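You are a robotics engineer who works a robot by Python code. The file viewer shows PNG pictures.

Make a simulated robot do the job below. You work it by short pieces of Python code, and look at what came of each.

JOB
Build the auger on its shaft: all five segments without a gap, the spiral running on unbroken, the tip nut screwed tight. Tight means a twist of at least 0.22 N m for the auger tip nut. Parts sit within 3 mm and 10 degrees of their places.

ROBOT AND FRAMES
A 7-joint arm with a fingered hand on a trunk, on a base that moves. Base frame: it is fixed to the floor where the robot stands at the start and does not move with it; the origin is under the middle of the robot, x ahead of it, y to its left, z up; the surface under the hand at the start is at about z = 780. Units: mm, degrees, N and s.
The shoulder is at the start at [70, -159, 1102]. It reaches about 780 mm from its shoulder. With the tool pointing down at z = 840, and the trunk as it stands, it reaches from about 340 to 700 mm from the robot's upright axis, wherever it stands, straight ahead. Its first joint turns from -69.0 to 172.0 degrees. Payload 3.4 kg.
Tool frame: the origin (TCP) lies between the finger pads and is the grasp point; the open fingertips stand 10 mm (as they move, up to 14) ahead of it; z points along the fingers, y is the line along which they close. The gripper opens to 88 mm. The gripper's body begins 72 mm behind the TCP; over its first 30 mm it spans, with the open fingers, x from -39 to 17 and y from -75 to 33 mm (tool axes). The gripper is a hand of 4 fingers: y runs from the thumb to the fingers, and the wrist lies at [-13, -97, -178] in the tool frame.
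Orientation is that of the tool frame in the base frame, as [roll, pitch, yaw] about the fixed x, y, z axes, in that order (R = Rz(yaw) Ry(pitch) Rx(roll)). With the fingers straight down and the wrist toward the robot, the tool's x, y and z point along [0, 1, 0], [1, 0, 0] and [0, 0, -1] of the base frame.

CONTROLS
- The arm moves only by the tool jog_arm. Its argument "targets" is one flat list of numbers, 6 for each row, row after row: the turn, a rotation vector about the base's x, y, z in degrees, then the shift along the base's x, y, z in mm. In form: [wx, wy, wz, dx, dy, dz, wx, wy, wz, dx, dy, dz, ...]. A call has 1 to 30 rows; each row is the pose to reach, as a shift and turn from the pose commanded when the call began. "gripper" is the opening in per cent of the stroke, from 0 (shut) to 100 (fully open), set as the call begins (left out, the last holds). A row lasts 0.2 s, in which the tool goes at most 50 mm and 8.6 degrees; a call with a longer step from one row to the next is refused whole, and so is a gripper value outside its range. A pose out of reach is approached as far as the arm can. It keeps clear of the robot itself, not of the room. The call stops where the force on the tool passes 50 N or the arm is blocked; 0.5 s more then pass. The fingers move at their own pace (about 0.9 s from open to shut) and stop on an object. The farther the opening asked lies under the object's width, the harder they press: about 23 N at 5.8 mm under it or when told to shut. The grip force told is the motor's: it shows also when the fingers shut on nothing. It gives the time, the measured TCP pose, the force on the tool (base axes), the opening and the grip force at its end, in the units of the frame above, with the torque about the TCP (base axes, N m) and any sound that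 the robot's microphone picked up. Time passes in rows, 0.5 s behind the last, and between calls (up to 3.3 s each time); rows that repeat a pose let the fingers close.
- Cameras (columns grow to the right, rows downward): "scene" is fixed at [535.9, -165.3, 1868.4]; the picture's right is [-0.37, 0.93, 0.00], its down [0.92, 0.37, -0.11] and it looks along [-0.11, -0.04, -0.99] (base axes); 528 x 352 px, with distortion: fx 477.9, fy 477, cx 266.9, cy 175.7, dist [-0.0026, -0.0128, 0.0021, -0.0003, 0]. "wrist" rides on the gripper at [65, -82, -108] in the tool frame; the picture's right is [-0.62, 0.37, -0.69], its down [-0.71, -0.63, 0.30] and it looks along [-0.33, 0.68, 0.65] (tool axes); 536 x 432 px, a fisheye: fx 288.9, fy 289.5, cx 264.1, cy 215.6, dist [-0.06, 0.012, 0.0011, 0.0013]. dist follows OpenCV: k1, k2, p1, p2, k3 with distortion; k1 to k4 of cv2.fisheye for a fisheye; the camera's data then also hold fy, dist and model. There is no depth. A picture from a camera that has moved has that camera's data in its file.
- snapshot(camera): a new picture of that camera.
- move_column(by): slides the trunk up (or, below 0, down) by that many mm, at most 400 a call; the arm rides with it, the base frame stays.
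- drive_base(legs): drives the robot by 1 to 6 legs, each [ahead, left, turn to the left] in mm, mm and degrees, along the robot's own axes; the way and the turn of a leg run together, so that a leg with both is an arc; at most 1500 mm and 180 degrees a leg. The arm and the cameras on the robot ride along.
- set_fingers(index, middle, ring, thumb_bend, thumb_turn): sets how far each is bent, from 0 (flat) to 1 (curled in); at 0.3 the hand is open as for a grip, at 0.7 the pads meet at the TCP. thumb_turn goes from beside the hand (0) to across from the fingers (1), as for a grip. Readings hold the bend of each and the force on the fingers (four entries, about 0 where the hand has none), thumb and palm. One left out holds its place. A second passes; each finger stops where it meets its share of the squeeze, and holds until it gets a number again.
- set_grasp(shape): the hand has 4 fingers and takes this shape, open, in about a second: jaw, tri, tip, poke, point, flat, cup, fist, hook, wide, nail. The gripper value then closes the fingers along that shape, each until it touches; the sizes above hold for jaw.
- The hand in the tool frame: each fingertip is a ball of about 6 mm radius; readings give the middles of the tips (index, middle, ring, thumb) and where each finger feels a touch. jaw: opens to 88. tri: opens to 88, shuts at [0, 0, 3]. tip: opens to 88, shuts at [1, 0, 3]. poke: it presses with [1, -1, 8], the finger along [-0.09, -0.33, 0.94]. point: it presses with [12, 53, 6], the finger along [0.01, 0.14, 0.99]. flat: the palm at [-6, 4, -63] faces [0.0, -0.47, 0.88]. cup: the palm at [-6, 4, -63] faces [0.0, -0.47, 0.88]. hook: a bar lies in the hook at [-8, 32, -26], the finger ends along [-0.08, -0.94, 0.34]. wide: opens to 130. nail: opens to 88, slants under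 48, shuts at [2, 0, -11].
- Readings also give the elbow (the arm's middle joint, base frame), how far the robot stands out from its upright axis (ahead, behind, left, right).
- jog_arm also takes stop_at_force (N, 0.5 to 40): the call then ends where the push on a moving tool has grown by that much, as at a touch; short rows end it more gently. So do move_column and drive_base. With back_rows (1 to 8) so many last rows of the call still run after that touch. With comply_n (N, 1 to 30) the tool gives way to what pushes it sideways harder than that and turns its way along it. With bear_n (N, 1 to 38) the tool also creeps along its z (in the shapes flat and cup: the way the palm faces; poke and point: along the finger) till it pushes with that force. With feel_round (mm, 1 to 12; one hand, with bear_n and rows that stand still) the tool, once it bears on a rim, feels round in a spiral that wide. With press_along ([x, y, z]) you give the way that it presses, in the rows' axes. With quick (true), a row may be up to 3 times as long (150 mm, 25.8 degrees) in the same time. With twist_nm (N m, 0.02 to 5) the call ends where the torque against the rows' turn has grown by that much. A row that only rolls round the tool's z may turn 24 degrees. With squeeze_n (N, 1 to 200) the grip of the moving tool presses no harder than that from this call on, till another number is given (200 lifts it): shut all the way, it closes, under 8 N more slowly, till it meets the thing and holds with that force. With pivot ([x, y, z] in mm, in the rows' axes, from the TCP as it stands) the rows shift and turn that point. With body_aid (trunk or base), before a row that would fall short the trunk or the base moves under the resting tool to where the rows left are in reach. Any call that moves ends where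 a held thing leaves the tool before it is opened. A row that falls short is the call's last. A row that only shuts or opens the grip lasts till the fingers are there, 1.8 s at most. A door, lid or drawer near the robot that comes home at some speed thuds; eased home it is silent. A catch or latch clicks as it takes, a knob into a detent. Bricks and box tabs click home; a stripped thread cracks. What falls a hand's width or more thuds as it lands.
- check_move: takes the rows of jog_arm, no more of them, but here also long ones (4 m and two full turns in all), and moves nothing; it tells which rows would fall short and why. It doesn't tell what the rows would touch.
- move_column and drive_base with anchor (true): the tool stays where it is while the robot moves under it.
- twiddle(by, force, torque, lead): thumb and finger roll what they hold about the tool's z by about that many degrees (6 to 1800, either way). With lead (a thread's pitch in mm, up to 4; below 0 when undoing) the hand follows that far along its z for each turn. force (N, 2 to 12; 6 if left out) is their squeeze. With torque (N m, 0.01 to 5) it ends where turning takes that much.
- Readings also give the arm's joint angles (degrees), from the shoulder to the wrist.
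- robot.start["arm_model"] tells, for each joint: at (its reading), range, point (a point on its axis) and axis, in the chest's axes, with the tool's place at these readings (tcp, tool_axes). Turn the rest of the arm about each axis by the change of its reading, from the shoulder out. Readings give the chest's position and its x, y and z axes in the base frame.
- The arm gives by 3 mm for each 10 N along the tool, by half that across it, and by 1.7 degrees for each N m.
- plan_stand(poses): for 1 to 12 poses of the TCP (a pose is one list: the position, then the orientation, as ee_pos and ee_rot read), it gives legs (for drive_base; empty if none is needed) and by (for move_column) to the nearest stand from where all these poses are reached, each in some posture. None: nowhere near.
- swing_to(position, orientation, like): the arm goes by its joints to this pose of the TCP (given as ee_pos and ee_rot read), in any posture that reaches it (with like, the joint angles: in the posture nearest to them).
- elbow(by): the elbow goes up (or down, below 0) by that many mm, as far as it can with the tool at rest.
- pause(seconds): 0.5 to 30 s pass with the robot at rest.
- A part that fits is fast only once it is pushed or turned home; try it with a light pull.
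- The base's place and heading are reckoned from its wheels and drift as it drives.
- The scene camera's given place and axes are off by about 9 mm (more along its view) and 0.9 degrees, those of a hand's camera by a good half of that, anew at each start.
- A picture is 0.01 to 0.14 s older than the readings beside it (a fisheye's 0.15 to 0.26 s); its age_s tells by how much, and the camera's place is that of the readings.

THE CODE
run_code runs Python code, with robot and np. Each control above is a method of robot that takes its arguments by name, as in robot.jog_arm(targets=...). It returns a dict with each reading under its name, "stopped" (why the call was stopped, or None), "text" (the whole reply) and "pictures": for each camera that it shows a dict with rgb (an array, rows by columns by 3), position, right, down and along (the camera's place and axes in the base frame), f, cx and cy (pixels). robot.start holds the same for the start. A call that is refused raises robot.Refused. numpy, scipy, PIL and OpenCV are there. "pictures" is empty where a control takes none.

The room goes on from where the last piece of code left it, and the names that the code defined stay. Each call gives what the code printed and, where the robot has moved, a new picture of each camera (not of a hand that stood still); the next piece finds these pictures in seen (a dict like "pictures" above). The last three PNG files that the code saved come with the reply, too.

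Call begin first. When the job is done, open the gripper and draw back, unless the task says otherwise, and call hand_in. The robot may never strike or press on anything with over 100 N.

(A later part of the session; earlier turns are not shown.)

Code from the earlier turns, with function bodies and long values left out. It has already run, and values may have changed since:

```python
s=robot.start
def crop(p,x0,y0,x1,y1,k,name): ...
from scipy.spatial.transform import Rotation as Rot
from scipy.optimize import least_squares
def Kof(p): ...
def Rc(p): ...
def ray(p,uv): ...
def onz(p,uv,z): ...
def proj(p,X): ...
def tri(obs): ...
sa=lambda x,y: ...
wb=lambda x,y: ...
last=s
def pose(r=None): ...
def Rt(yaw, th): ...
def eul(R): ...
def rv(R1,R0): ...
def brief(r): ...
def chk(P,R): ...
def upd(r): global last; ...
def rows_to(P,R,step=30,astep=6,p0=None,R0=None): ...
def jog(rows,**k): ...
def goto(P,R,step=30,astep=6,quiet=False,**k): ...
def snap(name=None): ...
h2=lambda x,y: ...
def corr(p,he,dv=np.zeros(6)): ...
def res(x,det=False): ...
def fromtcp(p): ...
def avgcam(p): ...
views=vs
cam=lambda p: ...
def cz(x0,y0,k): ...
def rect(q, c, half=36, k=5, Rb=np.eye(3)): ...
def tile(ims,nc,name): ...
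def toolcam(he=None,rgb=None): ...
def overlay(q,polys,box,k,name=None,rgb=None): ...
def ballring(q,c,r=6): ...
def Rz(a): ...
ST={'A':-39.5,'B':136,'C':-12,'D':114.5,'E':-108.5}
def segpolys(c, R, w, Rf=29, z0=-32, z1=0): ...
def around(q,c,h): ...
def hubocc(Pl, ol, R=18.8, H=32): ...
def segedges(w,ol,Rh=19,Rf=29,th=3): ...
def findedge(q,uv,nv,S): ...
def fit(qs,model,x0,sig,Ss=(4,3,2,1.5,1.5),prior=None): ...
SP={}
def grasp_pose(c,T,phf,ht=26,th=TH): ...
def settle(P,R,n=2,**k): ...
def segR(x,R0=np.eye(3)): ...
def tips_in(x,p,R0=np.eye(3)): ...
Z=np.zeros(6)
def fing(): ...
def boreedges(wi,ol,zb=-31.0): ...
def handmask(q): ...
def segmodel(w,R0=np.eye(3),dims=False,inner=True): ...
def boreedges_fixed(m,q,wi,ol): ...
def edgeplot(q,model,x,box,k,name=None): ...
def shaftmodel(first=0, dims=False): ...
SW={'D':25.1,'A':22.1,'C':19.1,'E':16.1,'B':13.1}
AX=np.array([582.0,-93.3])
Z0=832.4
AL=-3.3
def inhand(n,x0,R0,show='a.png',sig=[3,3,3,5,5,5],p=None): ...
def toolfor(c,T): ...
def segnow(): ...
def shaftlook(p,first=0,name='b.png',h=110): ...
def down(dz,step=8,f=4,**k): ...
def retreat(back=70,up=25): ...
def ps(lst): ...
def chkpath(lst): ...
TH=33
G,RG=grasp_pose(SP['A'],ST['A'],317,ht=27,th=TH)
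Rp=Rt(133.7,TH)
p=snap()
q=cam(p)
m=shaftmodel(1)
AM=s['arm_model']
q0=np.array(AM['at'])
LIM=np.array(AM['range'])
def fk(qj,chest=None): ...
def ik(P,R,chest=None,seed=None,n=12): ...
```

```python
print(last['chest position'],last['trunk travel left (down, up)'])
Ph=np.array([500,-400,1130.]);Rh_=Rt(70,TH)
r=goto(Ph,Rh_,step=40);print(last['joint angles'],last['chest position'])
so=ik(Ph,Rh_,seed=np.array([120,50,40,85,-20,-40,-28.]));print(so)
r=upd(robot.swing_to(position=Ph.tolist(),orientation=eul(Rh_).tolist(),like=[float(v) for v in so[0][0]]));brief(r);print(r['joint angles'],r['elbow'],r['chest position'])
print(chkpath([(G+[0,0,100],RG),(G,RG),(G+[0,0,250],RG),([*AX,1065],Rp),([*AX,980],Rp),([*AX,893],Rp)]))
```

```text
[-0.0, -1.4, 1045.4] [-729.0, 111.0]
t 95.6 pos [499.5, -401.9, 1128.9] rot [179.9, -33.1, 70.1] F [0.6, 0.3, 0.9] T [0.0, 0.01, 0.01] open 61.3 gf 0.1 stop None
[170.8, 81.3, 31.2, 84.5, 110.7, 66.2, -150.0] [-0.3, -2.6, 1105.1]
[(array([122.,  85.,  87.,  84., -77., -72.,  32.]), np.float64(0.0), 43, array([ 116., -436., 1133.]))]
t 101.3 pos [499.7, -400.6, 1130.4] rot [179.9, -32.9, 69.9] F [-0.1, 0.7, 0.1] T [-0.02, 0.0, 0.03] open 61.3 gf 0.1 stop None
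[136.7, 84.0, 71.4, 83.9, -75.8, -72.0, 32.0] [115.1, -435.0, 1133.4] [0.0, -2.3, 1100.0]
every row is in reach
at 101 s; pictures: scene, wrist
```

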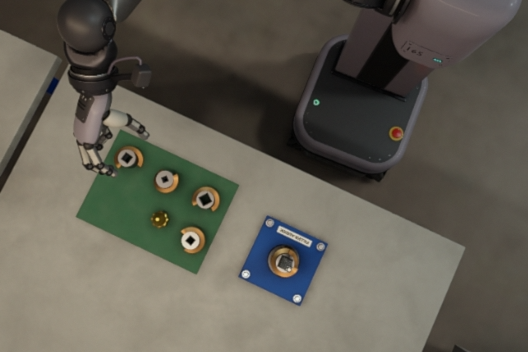

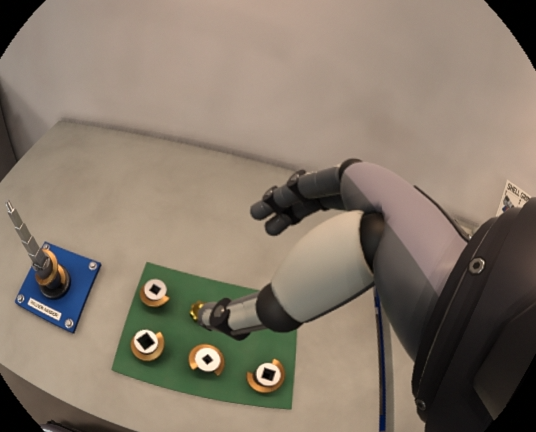

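```python
def worldfit(n,show=None,sig=[3,3,1,5,.3,.3]):
    p=snap();q=cam(p);q['mask']=handmask(q);m=segmodel(SW[n])
    x,i=fit([q],m,[*SP[n],ST[n],0,0],sig,Ss=(6,4,3,2,1.5,1.5));print(n,x,i['n'],i['med']);tips_in(x,p)
    if show: edgeplot(q,m,x,np.array(around(q,x[:3],70)),6,show)
    return x,p
r=goto(G+[0,0,90],RG,step=35);print(last['joint angles'],last['elbow'])
r=goto(G+[0,0,20],RG,step=15);settle(G+[0,0,20],RG)
x,p=worldfit('A','a.png')
```

```text
t 103.6 pos [523.0, -303.8, 901.5] rot [-179.9, -33.1, 96.7] F [-0.3, -0.8, 0.5] T [-0.01, 0.04, -0.02] open 61.3 gf 0.1 stop None
[111.0, 77.6, 54.8, 87.0, -44.2, -41.0, -10.9] [155.1, -426.5, 1113.8]
t 105.1 pos [522.4, -301.2, 833.6] rot [-179.9, -33.1, 96.7] F [0.3, -0.3, 0.5] T [-0.04, -0.01, 0.02] open 61.3 gf 0.1 stop None
t 106.3 pos [521.9, -303.7, 834.1] rot [179.8, -32.7, 96.2] F [1.1, 0.3, 1.3] T [0.03, 0.0, 0.01] open 61.3 gf 0.1 stop None
view 22
A [ 521.65 -301.32  815.53  -41.24   -0.19   -0.24] 106 0.19
index r 36.7 phi 326 h 51.0
middle r 36.1 phi 305 h 44.9
ring r 44.8 phi 220 h 78.3
thumb r 36.1 phi 139 h 47.9
at 107 s; pictures: scene, wrist, a.png
```

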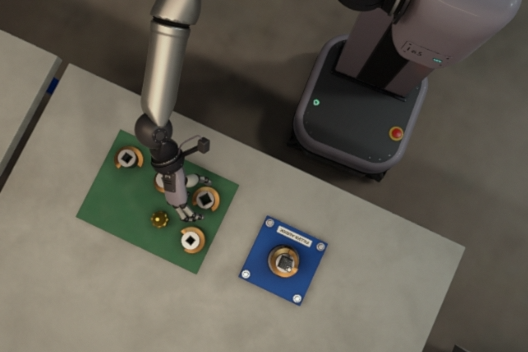

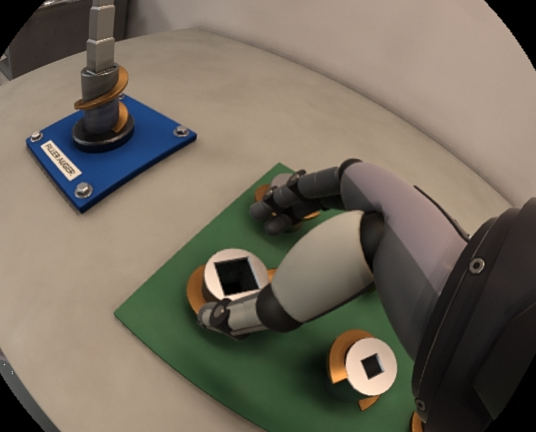

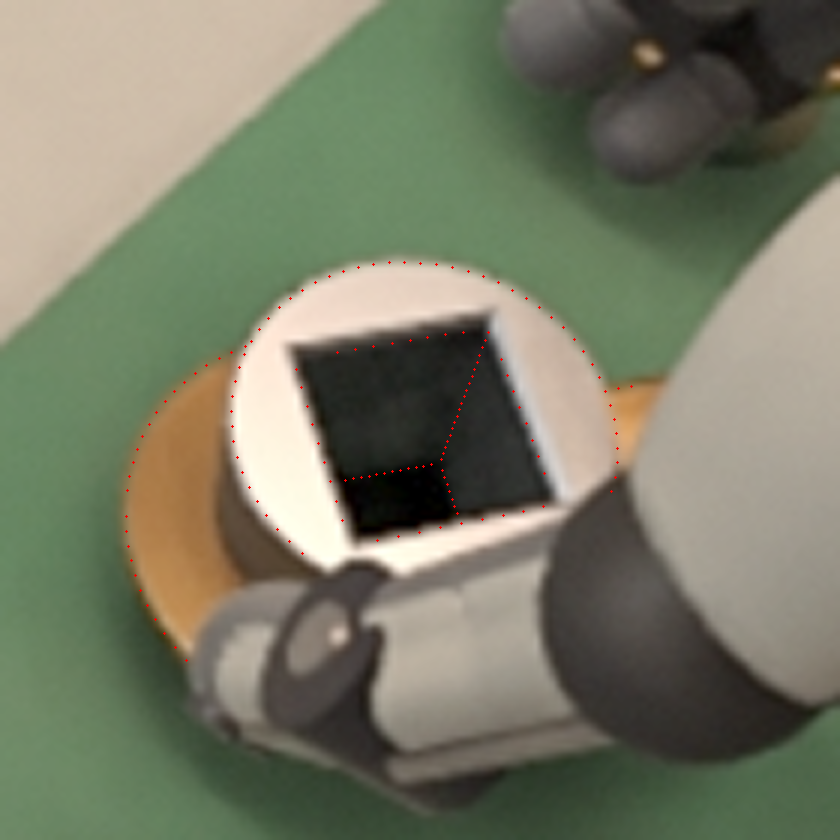

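```python
SP['A']=x[:3].copy();ST['A']=x[3]
r=jog([[0,0,0,0,.7*t,-20.7*t] for t in(.25,.5,.75,1,1)],stop_at_force=4);brief(r)
r=jog([Z]*3,gripper=55);fing()
x,p=worldfit('A')
r=jog([Z]*8,gripper=0,squeeze_n=15);brief(r);fing()
x,p=worldfit('A','a.png',sig=[3,3,1,5,4,4]);fing()
```

```text
t 108.1 pos [521.5, -303.4, 813.4] rot [180.0, -32.6, 96.2] F [-0.7, 0.2, 0.8] T [-0.01, 0.01, 0.03] open 61.3 gf 0.1 stop None
ff [0.0, 0.0, 0.0, 0.0, 0.1, 0.1] tips [[7.3, 30.3, 4.1], [-6.7, 30.4, 3.1], [-20.2, -5.7, -45.8], [-0.9, -31.2, 2.0]] touch None
view 23
A [ 521.2  -300.16  815.8   -41.53   -0.14   -0.23] 116 0.2
index r 30.7 phi 327 h 30.0
middle r 31.2 phi 304 h 23.2
ring r 45.3 phi 220 h 57.0
thumb r 31.4 phi 143 h 27.4
t 112.6 pos [521.7, -303.3, 813.4] rot [180.0, -32.7, 96.1] F [0.9, 0.3, 0.2] T [0.0, 0.04, -0.02] open 33.2 gf 10.4 stop None
ff [5.2, 5.3, 0.1, 0.0, 11.0, 0.0] tips [[7.3, 19.8, 3.2], [-7.6, 20.6, 2.5], [-20.2, -5.1, -53.8], [-0.2, -24.7, 1.6]] touch [[6.6, 17.0, 3.2], [-5.4, 17.6, 3.5], None, [0.2, -22.0, 2.9]]
view 24
A [ 520.76 -300.19  815.51  -41.65   -0.03   -1.43] 108 0.27
index r 20.9 phi 331 h 30.7
middle r 22.5 phi 296 h 23.1
ring r 50.5 phi 226 h 63.8
thumb r 24.3 phi 144 h 29.0
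ff [5.2, 5.3, 0.0, 0.1, 11.0, 0.0] tips [[7.3, 19.8, 3.2], [-7.6, 20.6, 2.5], [-21.3, -3.1, -54.1], [-0.2, -24.7, 1.6]] touch [[7.1, 16.0, 2.9], [-6.0, 17.3, 3.4], None, [0.3, -21.5, 3.0]]
at 113 s; pictures: scene, wrist, a.png
```

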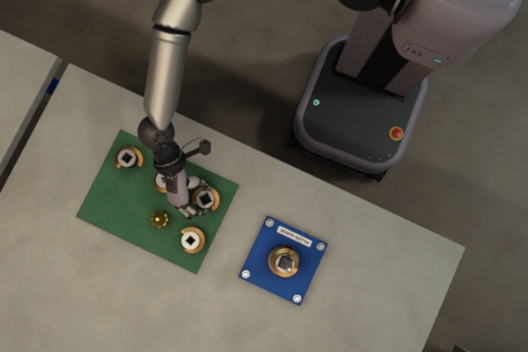

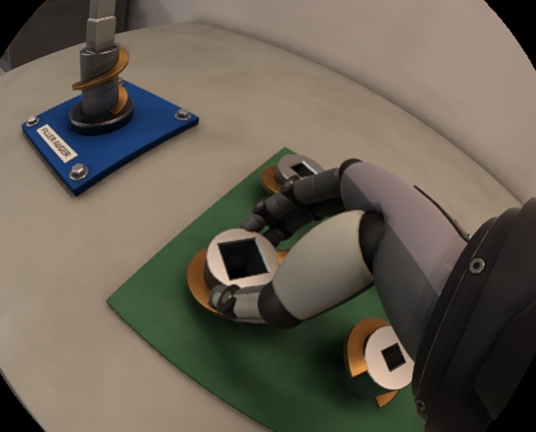

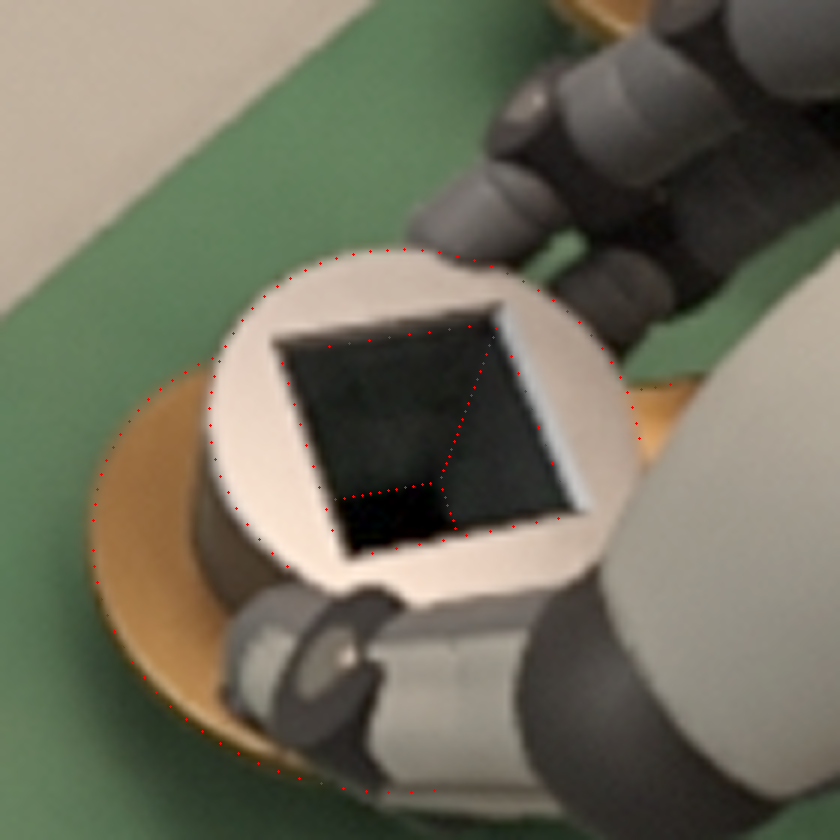

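```python
P,R=p['tcp'];hc,hR=R.T@(x[:3]-P),R.T@segR(x)
r=jog([[0,0,0,0,0,d] for d in (0,0,2,5,10,15,20,20,20)]);brief(r);fing();print(r['mean force'])
hc,hR=inhand('A',hc,hR)
```

```text
t 115.0 pos [521.2, -302.5, 833.0] rot [179.8, -32.7, 96.1] F [0.5, 0.2, -1.9] T [-0.01, 0.0, 0.0] open 30.1 gf 14.3 stop None
ff [6.9, 6.5, 0.0, 0.0, 13.1, 0.0] tips [[8.3, 20.5, 4.0], [-7.6, 20.6, 2.5], [-20.8, -2.8, -55.8], [-0.2, -24.7, 1.6]] touch [[6.8, 16.9, 2.7], [-5.7, 17.7, 3.6], None, [-0.3, -20.2, 3.3]]
[0.15, 0.26, -1.96]
view 25
inhand [ 3.23 -0.99  0.03] d [1.03 0.79 0.36] n 123 0.23 | world [ 520.13 -299.98  834.92] axis(deg) [-1.86 -0.81] T -40.7
at 116 s; pictures: scene, wrist, a.png
```

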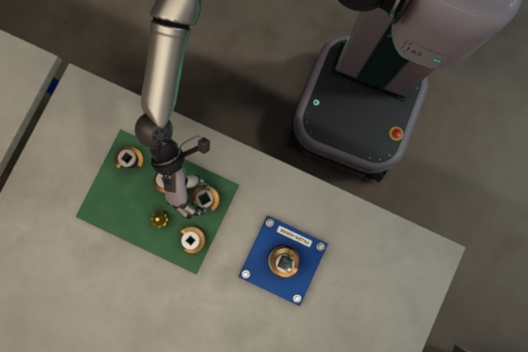

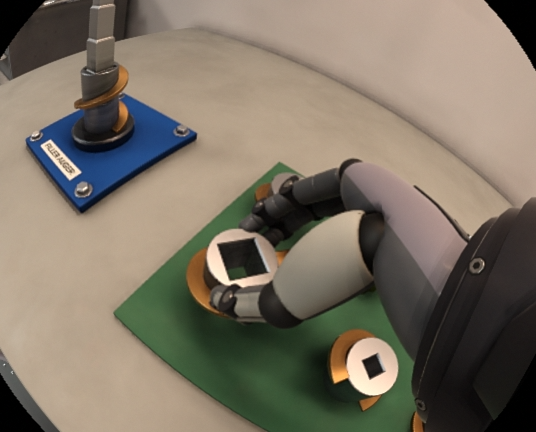

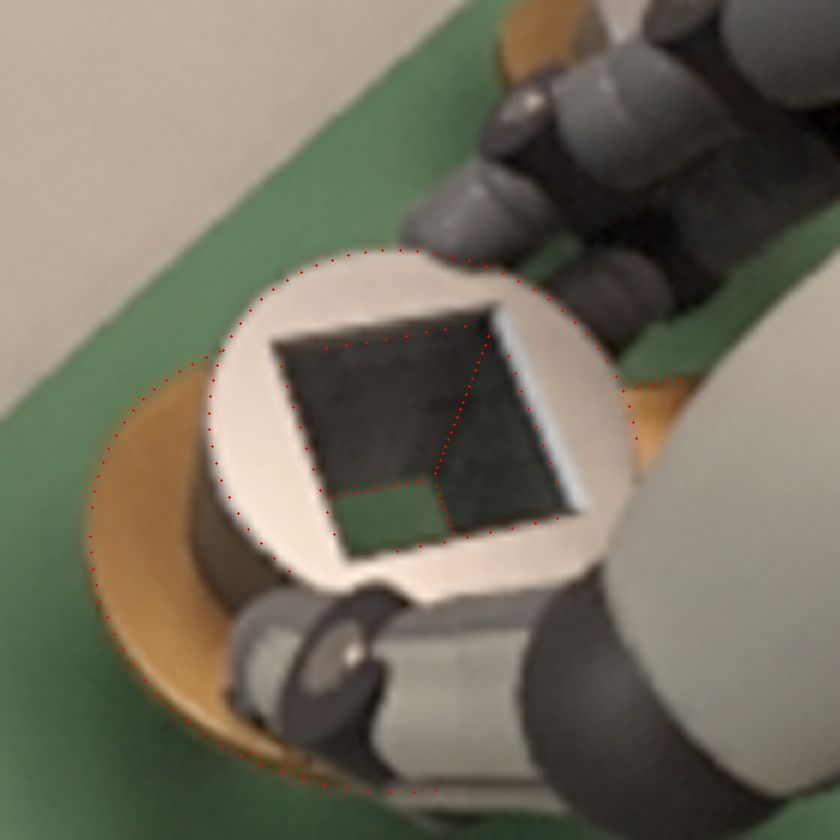

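```python
def debias(hc,hR,b=0.9):
    a=hR[:,2];d=toolcam()['position']-hc;d-=a*(d@a);d/=np.linalg.norm(d)
    return Rot.from_rotvec(-b*np.cross(a,d),degrees=True).as_matrix()@hR
def toolfor(c,T):
    R=Rz(T)@debias(hc,hR).T;return np.array(c,float)-R@hc,R
P0,R0=pose()
r=goto([520,-305,1070],R0,step=25)
P,R=toolfor([*AX,1070],AL);print(P,eul(R),chkpath([(P,R),(P-[0,0,175],R)]))
r=goto(P,R,step=20,astep=4)
hc,hR=inhand('A',hc,hR,show=None)
P,R=toolfor([*AX,1053],AL);r=goto(P,R,step=5);settle(P,R)
p=snap();hc,hR=inhand('A',hc,hR,p=p,show='a.png');shaftlook(p,1);print(last['joint angles'],last['elbow']);fing()
```

```text
t 118.1 pos [521.4, -305.8, 1070.4] rot [179.9, -32.6, 96.2] F [0.3, 0.0, -2.7] T [-0.01, -0.06, 0.02] open 29.9 gf 14.8 stop None
[ 584.59  -94.64 1068.28] [-178.96  -32.21  132.85] every row is in reach
t 121.9 pos [583.3, -94.8, 1068.4] rot [-179.3, -32.5, 133.0] F [-0.8, 0.0, -2.8] T [0.04, 0.0, 0.01] open 29.9 gf 15.0 stop None
view 26
inhand [ 3.33 -1.76 -0.36] d [0.93 0.05 0.43] n 125 0.26 | world [ 580.34  -94.2  1070.51] axis(deg) [-0.14 -1.19] T -2.4
t 123.7 pos [585.1, -94.1, 1050.0] rot [-178.8, -31.8, 131.9] F [-0.2, -0.3, -1.6] T [-0.01, -0.06, -0.01] open 29.2 gf 15.0 stop None
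t 124.7 pos [585.3, -92.7, 1051.8] rot [-179.3, -31.7, 132.1] F [0.3, -0.6, -2.2] T [-0.02, 0.0, -0.01] open 29.1 gf 14.6 stop None
view 27
inhand [ 3.32 -1.75 -0.34] d [-0.88  0.36  0.7 ] n 128 0.27 | world [ 582.24  -92.02 1054.05] axis(deg) [-0.02 -0.99] T -4.2
shaft [581.91 -92.11 832.96  -3.3 ] {'n': 79, 'med': 0.24, 'sd': array([0.21, 0.25, 0.92, 0.48])}
[109.1, 36.7, 73.0, 57.9, -33.2, -70.2, -18.2] [303.0, -305.5, 1169.6]
ff [7.4, 6.3, 0.0, 0.0, 13.6, 0.0] tips [[6.7, 19.3, 4.1], [-7.7, 20.2, 3.9], [-20.8, -2.8, -55.8], [0.0, -24.4, 2.4]] touch [[7.1, 16.7, 3.1], [-6.9, 15.9, 3.9], None, [-0.3, -21.3, 2.9]]
at 125 s; pictures: scene, wrist, a.png, b.png
```

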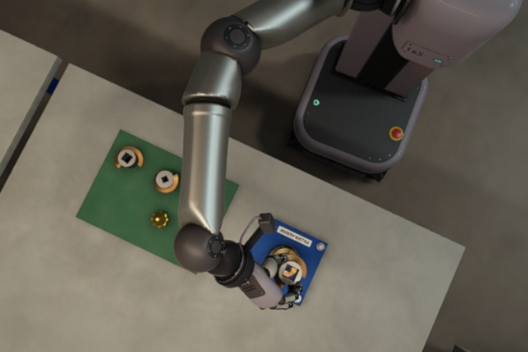

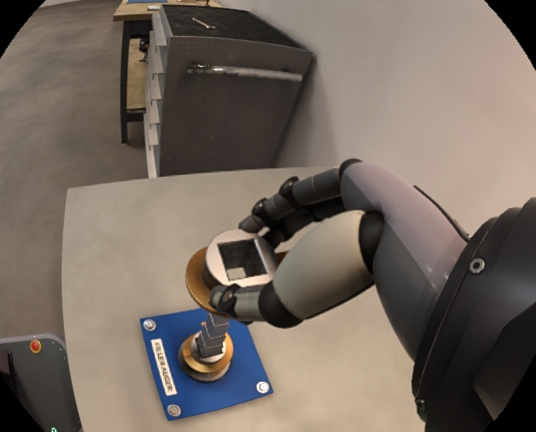

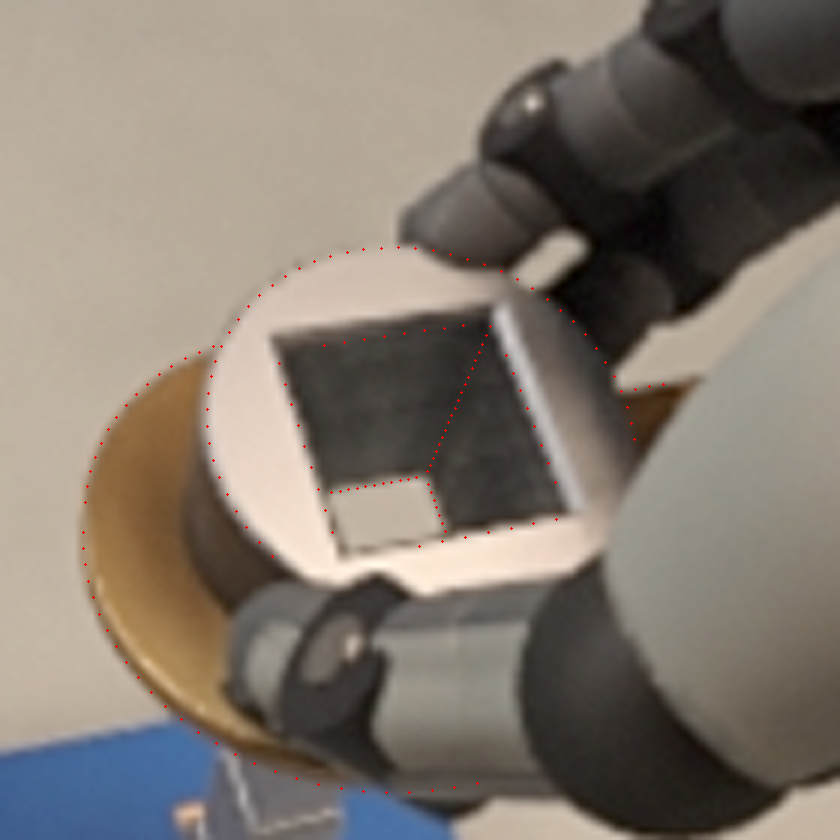

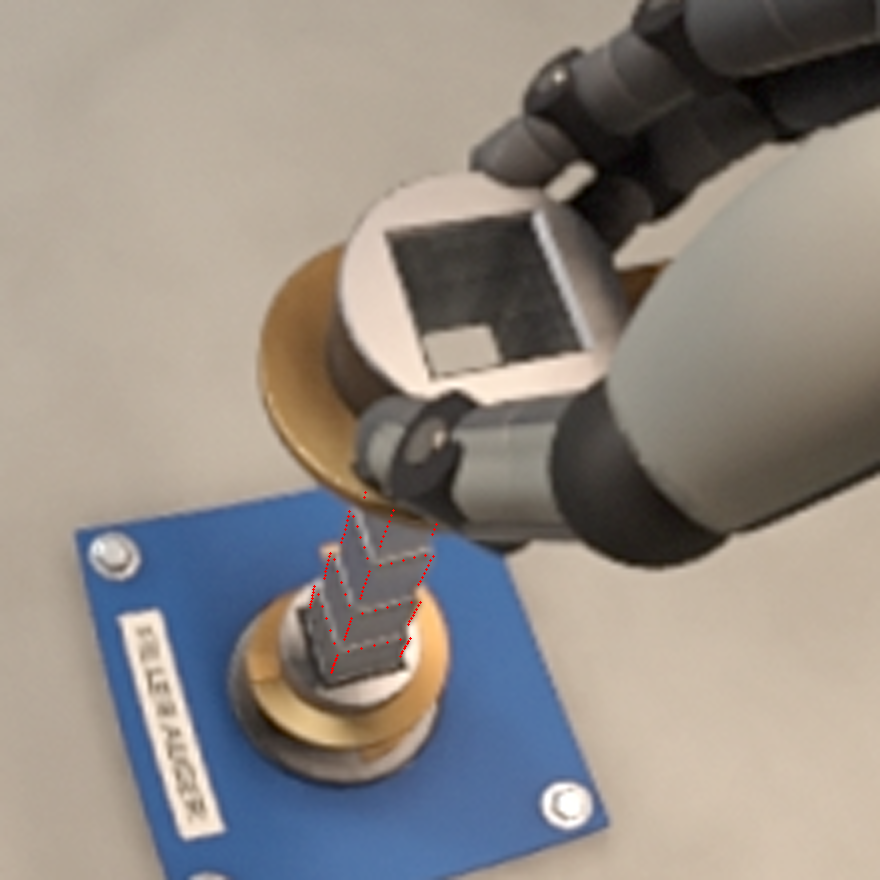

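```python
r=down(55)
if not r['stopped']: r=down(62)
p=snap();hc_,hR_=inhand('A',hc,hR,p=p,show=None);shaftlook(p,1);fing();segnow();print(last['joint angles'],last['elbow'])
```

```text
t 127.9 pos [586.7, -94.2, 997.0] rot [-179.3, -31.7, 132.1] F [0.0, 0.3, -2.8] T [-0.04, -0.01, 0.0] open 28.9 gf 15.0 stop None
t 131.1 pos [586.0, -93.7, 935.4] rot [-179.3, -31.7, 132.1] F [-0.1, 0.3, -2.7] T [0.01, -0.04, 0.0] open 28.8 gf 14.8 stop None
view 28
inhand [ 3.42 -1.81 -0.07] d [-0.18 -0.35  0.29] n 89 0.32 | world [582.44 -93.19 937.57] axis(deg) [ 0.29 -0.66] T -4.3
shaft [581.54 -93.53 833.12  -3.25] {'n': 29, 'med': 0.42, 'sd': array([0.43, 0.5 , 0.66, 0.48])}
ff [7.0, 7.0, 0.0, 0.1, 13.7, 0.0] tips [[6.7, 19.3, 4.1], [-7.1, 19.9, 3.1], [-20.8, -2.8, -55.8], [-0.4, -25.3, 2.1]] touch [[7.0, 16.1, 3.0], [-6.6, 16.3, 4.2], None, [0.2, -21.1, 3.1]]
seg top [582.64 -93.32 937.75] bottom [582.65 -92.77 905.76] axis [-0.02 -0.99] T -4.2 F [-0.38, -0.1, -2.23]
[98.3, 38.5, 69.9, 61.8, -32.0, -59.2, -27.1] [305.6, -312.8, 1126.4]
at 132 s; pictures: scene, wrist, b.png
```

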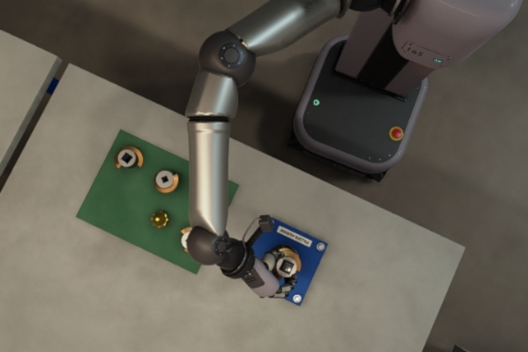

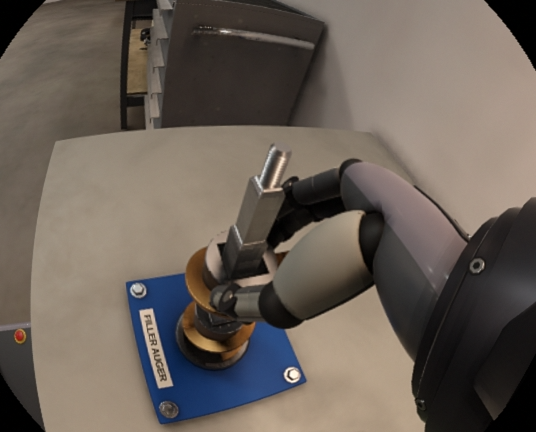

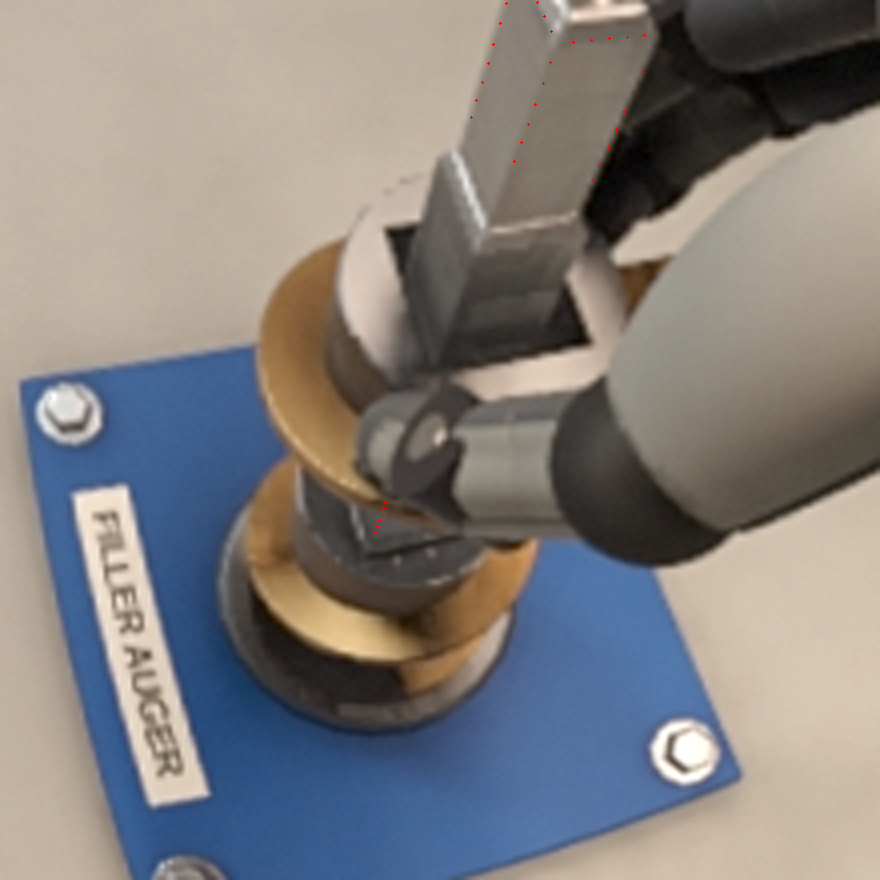

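```python
r=jog([[0,0,.7,-.7,-.3,-2]]*2);segnow()
r=down(43,step=3,f=5);upd(robot.pause(seconds=.5));segnow();fing()
```

```text
seg top [582.24 -93.47 935.77] bottom [582.12 -92.57 903.79] axis [ 0.21 -1.6 ] T -3.7 F [0.1, 0.0, -1.9]
t 136.1 pos [584.8, -93.2, 895.2] rot [-179.6, -32.3, 132.7] F [-1.2, 0.5, 0.5] T [-0.02, -0.07, -0.01] open 28.9 gf 14.8 stop stopped in row 15: the force on the tool changed by as much as was asked; the commanded pose now lies on the row's line, as far along as the tool got
seg top [581.54 -92.57 897.27] bottom [581.42 -91.67 865.29] axis [ 0.21 -1.6 ] T -3.7 F [-0.23, 0.48, 0.72]
ff [7.7, 7.5, 0.1, 0.0, 14.3, 0.0] tips [[6.7, 19.3, 4.1], [-6.9, 19.9, 2.4], [-20.8, -2.8, -55.8], [-0.2, -24.9, 1.7]] touch [[7.5, 16.7, 2.7], [-7.1, 16.0, 3.4], None, [1.3, -21.0, 2.6]]
at 137 s; pictures: scene, wrist
```

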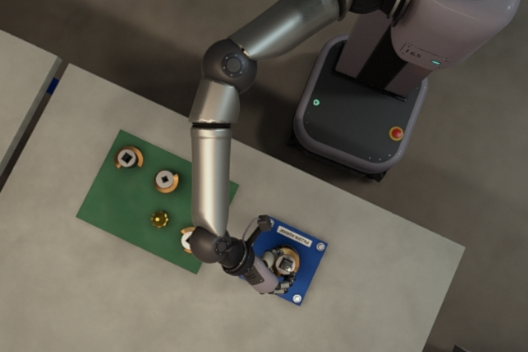

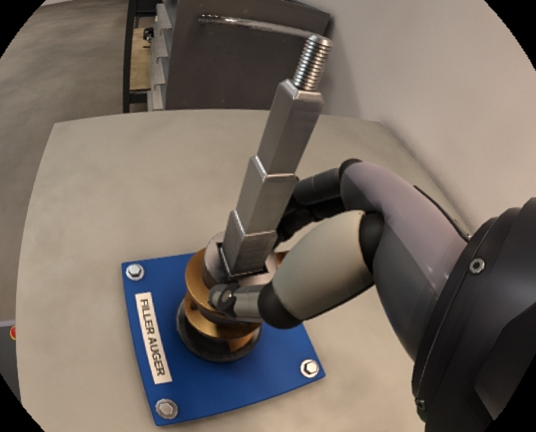

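```python
r=down(2,step=.7,f=5);upd(robot.pause(seconds=.5));segnow()
r=jog([Z]*5,gripper=72);brief(r);fing()
retreat(60,25)
r=goto([600,-200,930],Rt(120,40),step=20)
p=snap();q=cam(p)
def stack(n): 
    o=[]
    for j in range(n+1): o+=[segpolys([*AX,Z0+32*j],Rz(180+AL-90*j),25,z0=-29)[k] for k in(0,3)]
    return o
b=around(q,[*AX,875],75);tile([overlay(q,[],b,5),overlay(q,stack(2),b,5)],2,'a.png')
for yaw,nm in((317+180+ST['C'],'N'),(112+180+ST['C'],'S')):
    G,RG=grasp_pose(SP['C'],ST['C'],yaw-180-ST['C'],ht=27,th=TH);print(nm,yaw%360);[print('  ',o) for o in ik(G,RG)]
```

```text
t 137.7 pos [584.5, -93.4, 894.9] rot [-179.7, -32.3, 132.8] F [0.0, 0.9, 3.4] T [0.02, -0.04, 0.01] open 29.6 gf 14.8 stop None
seg top [581.34 -92.77 896.97] bottom [581.26 -91.84 864.98] axis [ 0.15 -1.66] T -3.7 F [0.77, 1.0, 3.59]
t 141.0 pos [585.1, -93.5, 895.2] rot [-179.5, -32.3, 132.5] F [-0.8, 0.3, 0.3] T [-0.04, -0.02, 0.01] open 64.4 gf 0.0 stop None
ff [0.0, 0.0, 0.1, 0.0, 0.1, 0.1] tips [[7.3, 37.1, 4.1], [-7.7, 37.0, 2.6], [-21.0, -5.1, -45.3], [0.5, -38.4, 3.1]] touch None
t 144.7 pos [624.6, -138.1, 917.2] rot [-179.7, -32.2, 132.9] F [-0.7, 0.2, 0.4] T [-0.02, 0.01, 0.0] open 64.4 gf 0.1 stop None
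t 146.0 pos [601.3, -200.4, 929.7] rot [-179.9, -39.8, 119.8] F [0.3, -0.5, 0.9] T [-0.01, 0.01, -0.02] open 64.4 gf 0.1 stop None
view 29
N 117.90449068659257
S 272.90449068659257
at 146 s; pictures: scene, wrist, a.png
```

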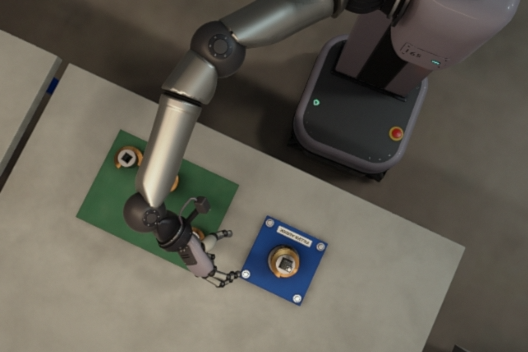

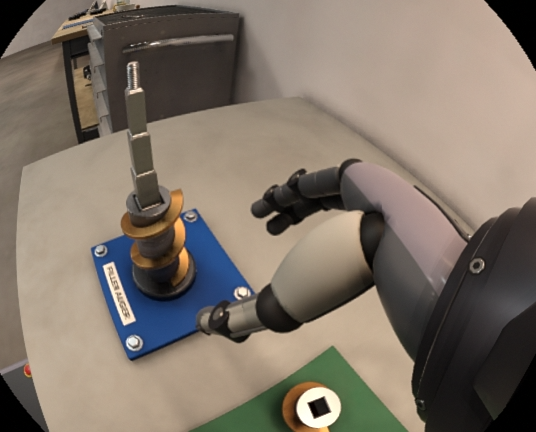

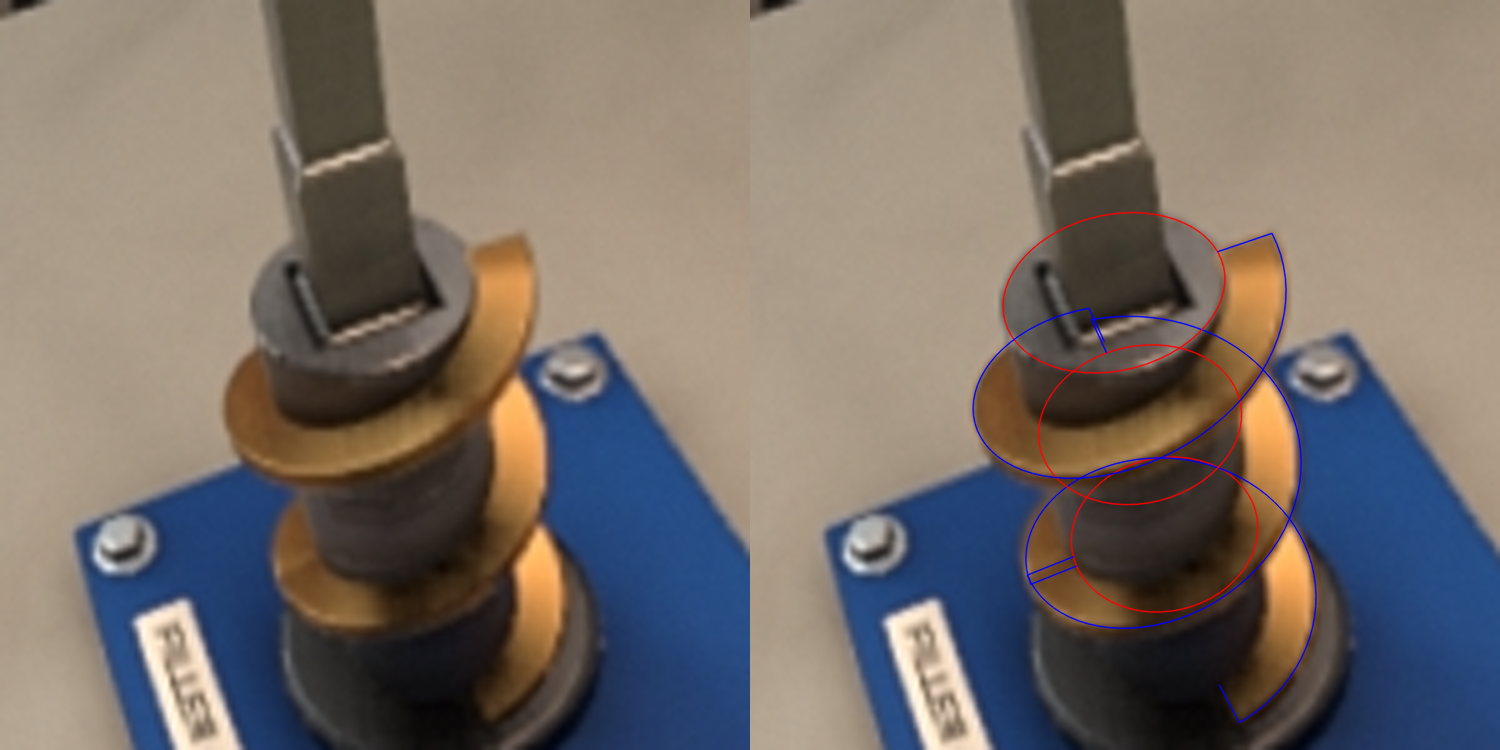

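```python
ST['C']=-14.
for dz in(-100,-200):
    G,RG=grasp_pose(SP['C'],ST['C'],317,ht=27,th=30);ch=np.array([0,-1.5,1102+dz])
    print('C',dz,eul(RG));[print('  ',o) for o in ik(G,RG,ch,n=8)]
print(ps([(G,RG),(G+[0,0,60],RG)]))
for th in(0,15):
    G,RG=grasp_pose(SP['C'],ST['C'],317,ht=27,th=th);print('C th',th);[print('  ',o) for o in ik(G,RG,n=6)]
print('place C');[print('  ',o) for o in ik(np.array([*AX,1000]),Rt(317+180-93.3,33),n=8)]
```

```text
C -100 [180. -30. 123.]
C -200 [180. -30. 123.]
legs: [[150.0, -150.0, 0.0]]
by: 0.0
C th 0
   (array([ 95.,  69.,  54.,  47., -27., -55., -79.]), np.float64(0.0), 45, array([ 192., -412., 1086.]))
   (array([100.,  33., -44.,  47., -97.,  72.,  67.]), np.float64(0.0), 43, array([ 293., -328., 1109.]))
   (array([ 84.,  71.,  74.,  47., -38., -57., -75.]), np.float64(0.0), 45, array([ 186., -414., 1071.]))
C th 15
place C
   (array([ 155.,  -19.,   -1.,  109., -140.,   -0., -148.]), np.float64(0.2), 4, array([ 205.,  -68., 1320.]))
   (array([ 107.,   46.,   79.,  109., -125.,  -75.,  127.]), np.float64(0.1), 35, array([ 274., -342., 1150.]))
   (array([113.,  45.,  72., 109.,  57.,  72., -51.]), np.float64(0.0), 35, array([ 271., -338., 1168.]))
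at 146 s; pictures: scene, wrist
```

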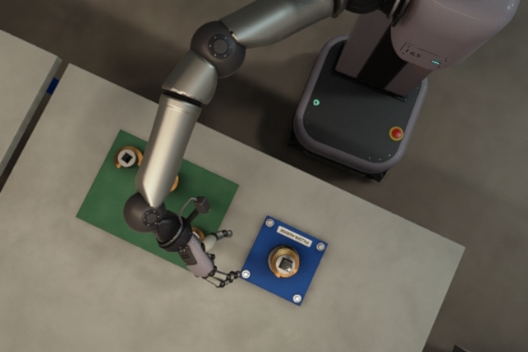

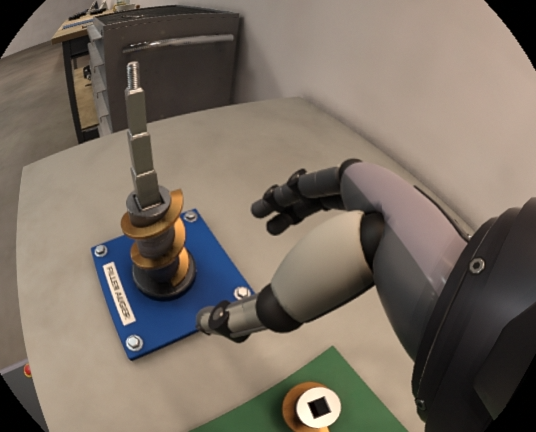

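```python
G,RG=grasp_pose(SP['C'],ST['C'],310,ht=27.5,th=0);print(G,eul(RG))
print(chkpath([([540,-330,930],Rt(115,20)),(G+[0,0,80],RG),(G,RG),(G+[0,0,80],RG),([522,-301,890],Rt(75,0)),([522,-301,813],Rt(75,0))]))
r=goto([540,-330,930],Rt(115,20),gripper=68)
r=goto(G+[0,0,80],RG);print(last['joint angles'],last['elbow'])
r=goto(G+[0,0,20],RG,step=15);settle(G+[0,0,20],RG)
x,p=worldfit('C','a.png')
```

```text
[ 501.75 -496.83  813.3 ] [180.   0. 116.]
every row is in reach
t 148.1 pos [540.1, -329.0, 929.8] rot [-179.7, -20.0, 114.9] F [-0.4, -0.6, 0.3] T [-0.01, -0.01, -0.02] open 60.5 gf 0.0 stop None
t 150.6 pos [501.4, -497.1, 894.5] rot [-180.0, 0.0, 116.1] F [0.1, 1.0, 0.2] T [0.04, 0.01, 0.05] open 60.5 gf 0.0 stop None
[110.5, 77.3, 58.5, 59.8, -50.2, -58.4, -56.1] [155.1, -425.6, 1107.4]
t 152.3 pos [501.1, -495.7, 830.9] rot [-180.0, 0.0, 116.1] F [0.2, 0.9, -0.1] T [-0.04, -0.01, 0.02] open 60.5 gf 0.0 stop None
t 153.8 pos [503.0, -496.8, 831.8] rot [-180.0, 0.0, 116.1] F [0.5, 0.4, -0.5] T [0.0, -0.01, -0.01] open 60.5 gf 0.1 stop None
view 30
C [ 501.62 -495.14  814.56  -15.53   -0.33   -0.56] 124 0.33
index r 35.7 phi 319 h 44.4
middle r 37.7 phi 296 h 45.5
ring r 24.0 phi 212 h 94.2
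thumb r 35.1 phi 135 h 46.9
at 154 s; pictures: scene, wrist, a.png
```

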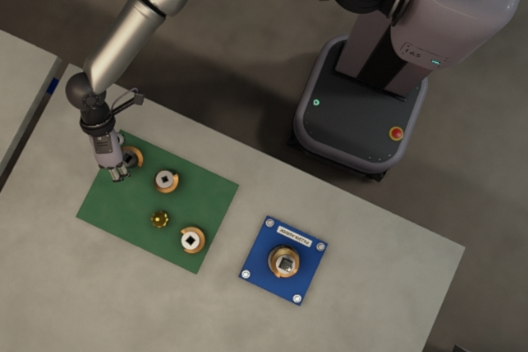

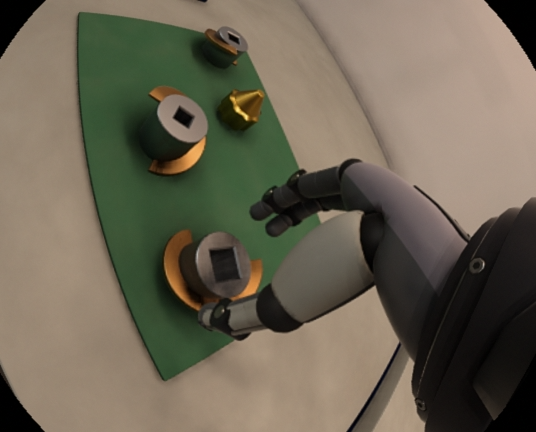

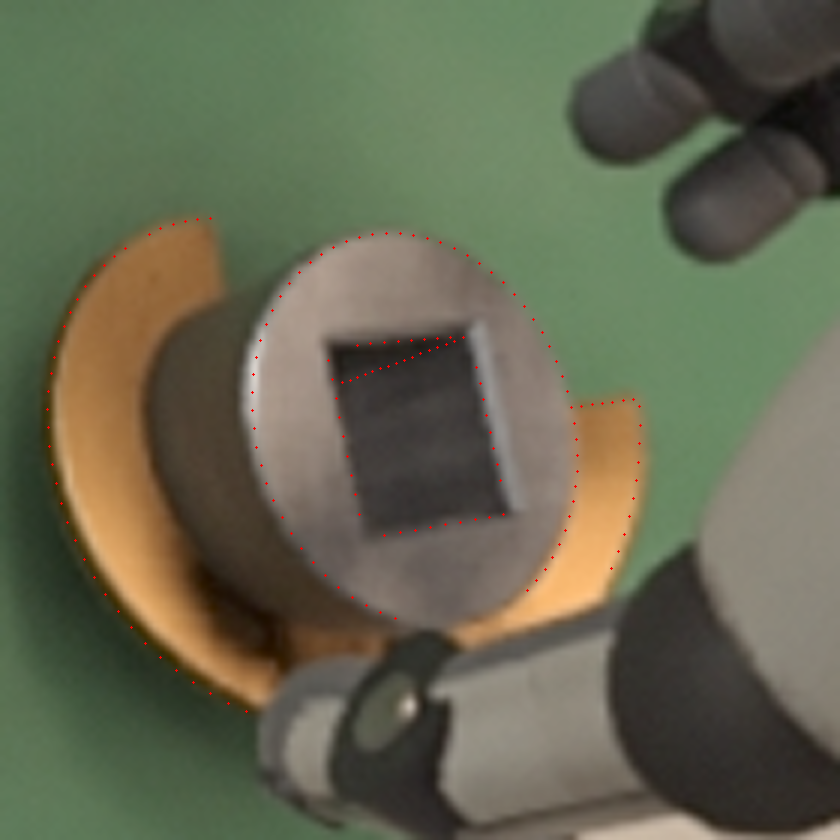

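```python
SP['C']=x[:3].copy();ST['C']=x[3]
r=jog([[0,0,0,-1.2*t,1.3*t,-18.3*t] for t in(.25,.5,.75,1,1)],stop_at_force=4);brief(r)
r=jog([Z]*3,gripper=55);fing()
x,p=worldfit('C')
r=jog([Z]*8,gripper=0,squeeze_n=15);brief(r);fing()
x,p=worldfit('C','a.png',sig=[3,3,1,5,4,4]);fing()
```

```text
t 155.6 pos [499.8, -496.0, 814.8] rot [-180.0, 0.0, 116.1] F [-0.2, 0.4, -0.3] T [0.01, -0.03, 0.0] open 60.5 gf 0.0 stop None
ff [0.1, 0.1, 0.0, 0.0, 0.1, 0.1] tips [[7.2, 29.9, 4.1], [-7.8, 30.1, 3.4], [-20.8, -5.9, -47.2], [-0.2, -30.3, 3.0]] touch None
view 31
C [ 503.09 -495.69  812.91  -15.8    -0.02   -0.03] 97 0.24
index r 28.2 phi 329 h 29.5
middle r 27.9 phi 298 h 30.2
ring r 21.6 phi 198 h 80.8
thumb r 33.3 phi 130 h 30.6
t 159.8 pos [499.8, -496.2, 814.3] rot [-180.0, 0.0, 116.1] F [-0.1, -0.4, 0.5] T [0.0, -0.02, -0.05] open 29.9 gf 15.2 stop None
ff [7.6, 6.7, 0.0, 0.0, 14.8, 0.0] tips [[8.0, 20.6, 2.7], [-8.4, 21.5, 2.5], [-21.5, -3.8, -54.8], [-0.4, -22.6, 2.5]] touch [[7.1, 18.0, 3.3], [-6.2, 18.1, 2.8], None, [0.6, -18.5, 2.2]]
view 32
C [ 502.79 -495.29  812.37  -15.76    0.07   -3.36] 107 0.35
index r 19.4 phi 338 h 30.5
middle r 20.0 phi 289 h 30.3
ring r 22.7 phi 212 h 88.5
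thumb r 25.7 phi 132 h 32.8
ff [7.6, 6.7, 0.0, 0.0, 14.9, 0.0] tips [[8.0, 20.6, 2.7], [-8.4, 21.5, 2.5], [-21.5, -3.8, -54.8], [-0.4, -22.6, 2.5]] touch [[6.9, 17.7, 2.8], [-5.5, 18.3, 2.9], None, [0.3, -18.6, 1.7]]
at 160 s; pictures: scene, wrist, a.png
```

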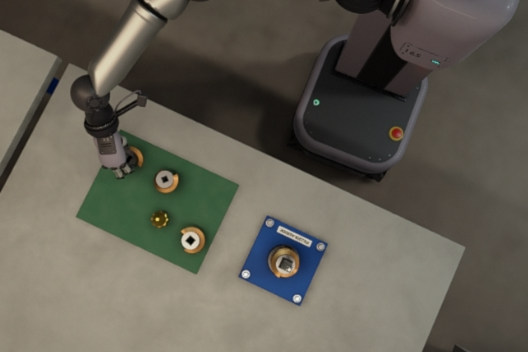

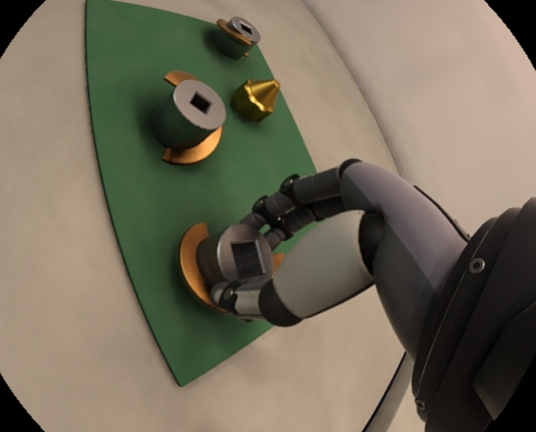

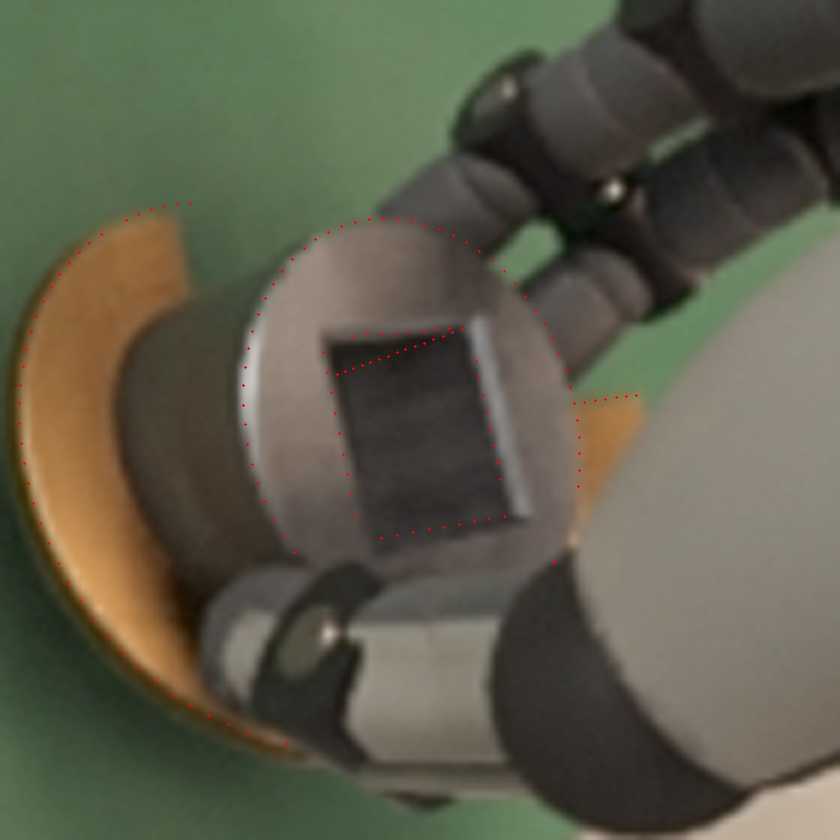

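```python
zp=last['ee_pos'][2]
r=jog([[0,0,0,0,0,d] for d in (2,5,10,20,35,50,65,80,80)]);brief(r);fing();print(r['mean force'])
r=goto([522,-303,zp+80],Rt(70,0),step=20,astep=4)
r=goto([522,-303,zp+10],Rt(70,0),step=12)
r=down(14,step=1.5,f=3);upd(robot.pause(seconds=.5));brief(last);print(last['mean force']);fing()
```

```text
t 162.5 pos [500.4, -496.8, 893.6] rot [-180.0, 0.0, 116.1] F [-0.1, 0.8, -3.0] T [0.0, 0.0, 0.02] open 29.9 gf 15.1 stop None
ff [7.8, 6.7, 0.1, 0.0, 14.3, 0.0] tips [[8.0, 20.6, 2.7], [-8.4, 21.5, 2.5], [-21.5, -3.8, -54.8], [-0.4, -22.6, 2.5]] touch [[7.3, 17.6, 3.0], [-5.5, 18.7, 2.9], None, [-0.1, -18.3, 2.3]]
Traceback (most recent call last):
  File "code44", line 3, in <module>
    r=jog([[0,0,0,0,0,d] for d in (2,5,10,20,35,50,65,80,80)]);brief(r);fing();print(r['mean force'])
                                                                                     ~^^^^^^^^^^^^^^
KeyError: 'mean force'
at 162 s; pictures: scene, wrist
```

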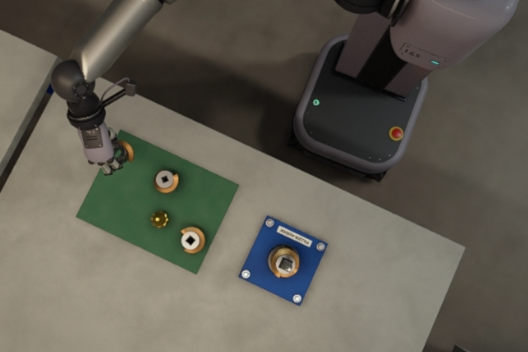

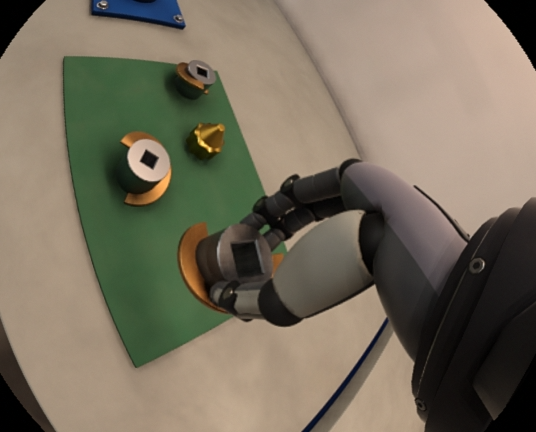

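```python
r=goto([522,-303,zp+80],Rt(70,0),step=20,astep=4)
r=goto([522,-303,zp+10],Rt(70,0),step=12)
r=down(14,step=1.5,f=3);upd(robot.pause(seconds=.5));brief(last);print(last.get('mean force'));fing()
```

```text
t 165.4 pos [522.0, -300.9, 895.1] rot [-179.9, -0.2, 70.1] F [-0.1, -0.5, -2.3] T [0.03, 0.01, 0.03] open 29.9 gf 14.7 stop None
t 167.1 pos [521.5, -304.3, 824.2] rot [179.9, 0.2, 69.6] F [-0.5, 0.3, -2.1] T [-0.02, 0.03, -0.03] open 29.9 gf 14.8 stop None
t 169.7 pos [522.6, -304.9, 814.2] rot [179.9, 0.2, 69.6] F [0.8, 0.6, -1.3] T [-0.03, 0.0, -0.04] open 29.9 gf 14.6 stop stopped in row 10: the force on the tool changed by as much as was asked; the commanded pose now lies on the row's line, as far along as the tool got
t 170.2 pos [522.3, -304.9, 814.2] rot [179.9, 0.1, 69.6] F [-0.2, -0.4, 0.2] T [0.02, -0.01, 0.02] open 29.9 gf 15.0 stop None
[0.57, 0.45, -1.23]
ff [8.3, 7.6, 0.1, 0.0, 14.3, 0.1] tips [[8.0, 20.6, 2.7], [-8.4, 21.5, 2.5], [-21.5, -3.8, -54.8], [0.7, -23.3, 2.5]] touch [[7.0, 18.3, 3.4], [-5.4, 18.1, 2.8], None, [-0.7, -18.9, 2.1]]
at 170 s; pictures: scene, wrist
```

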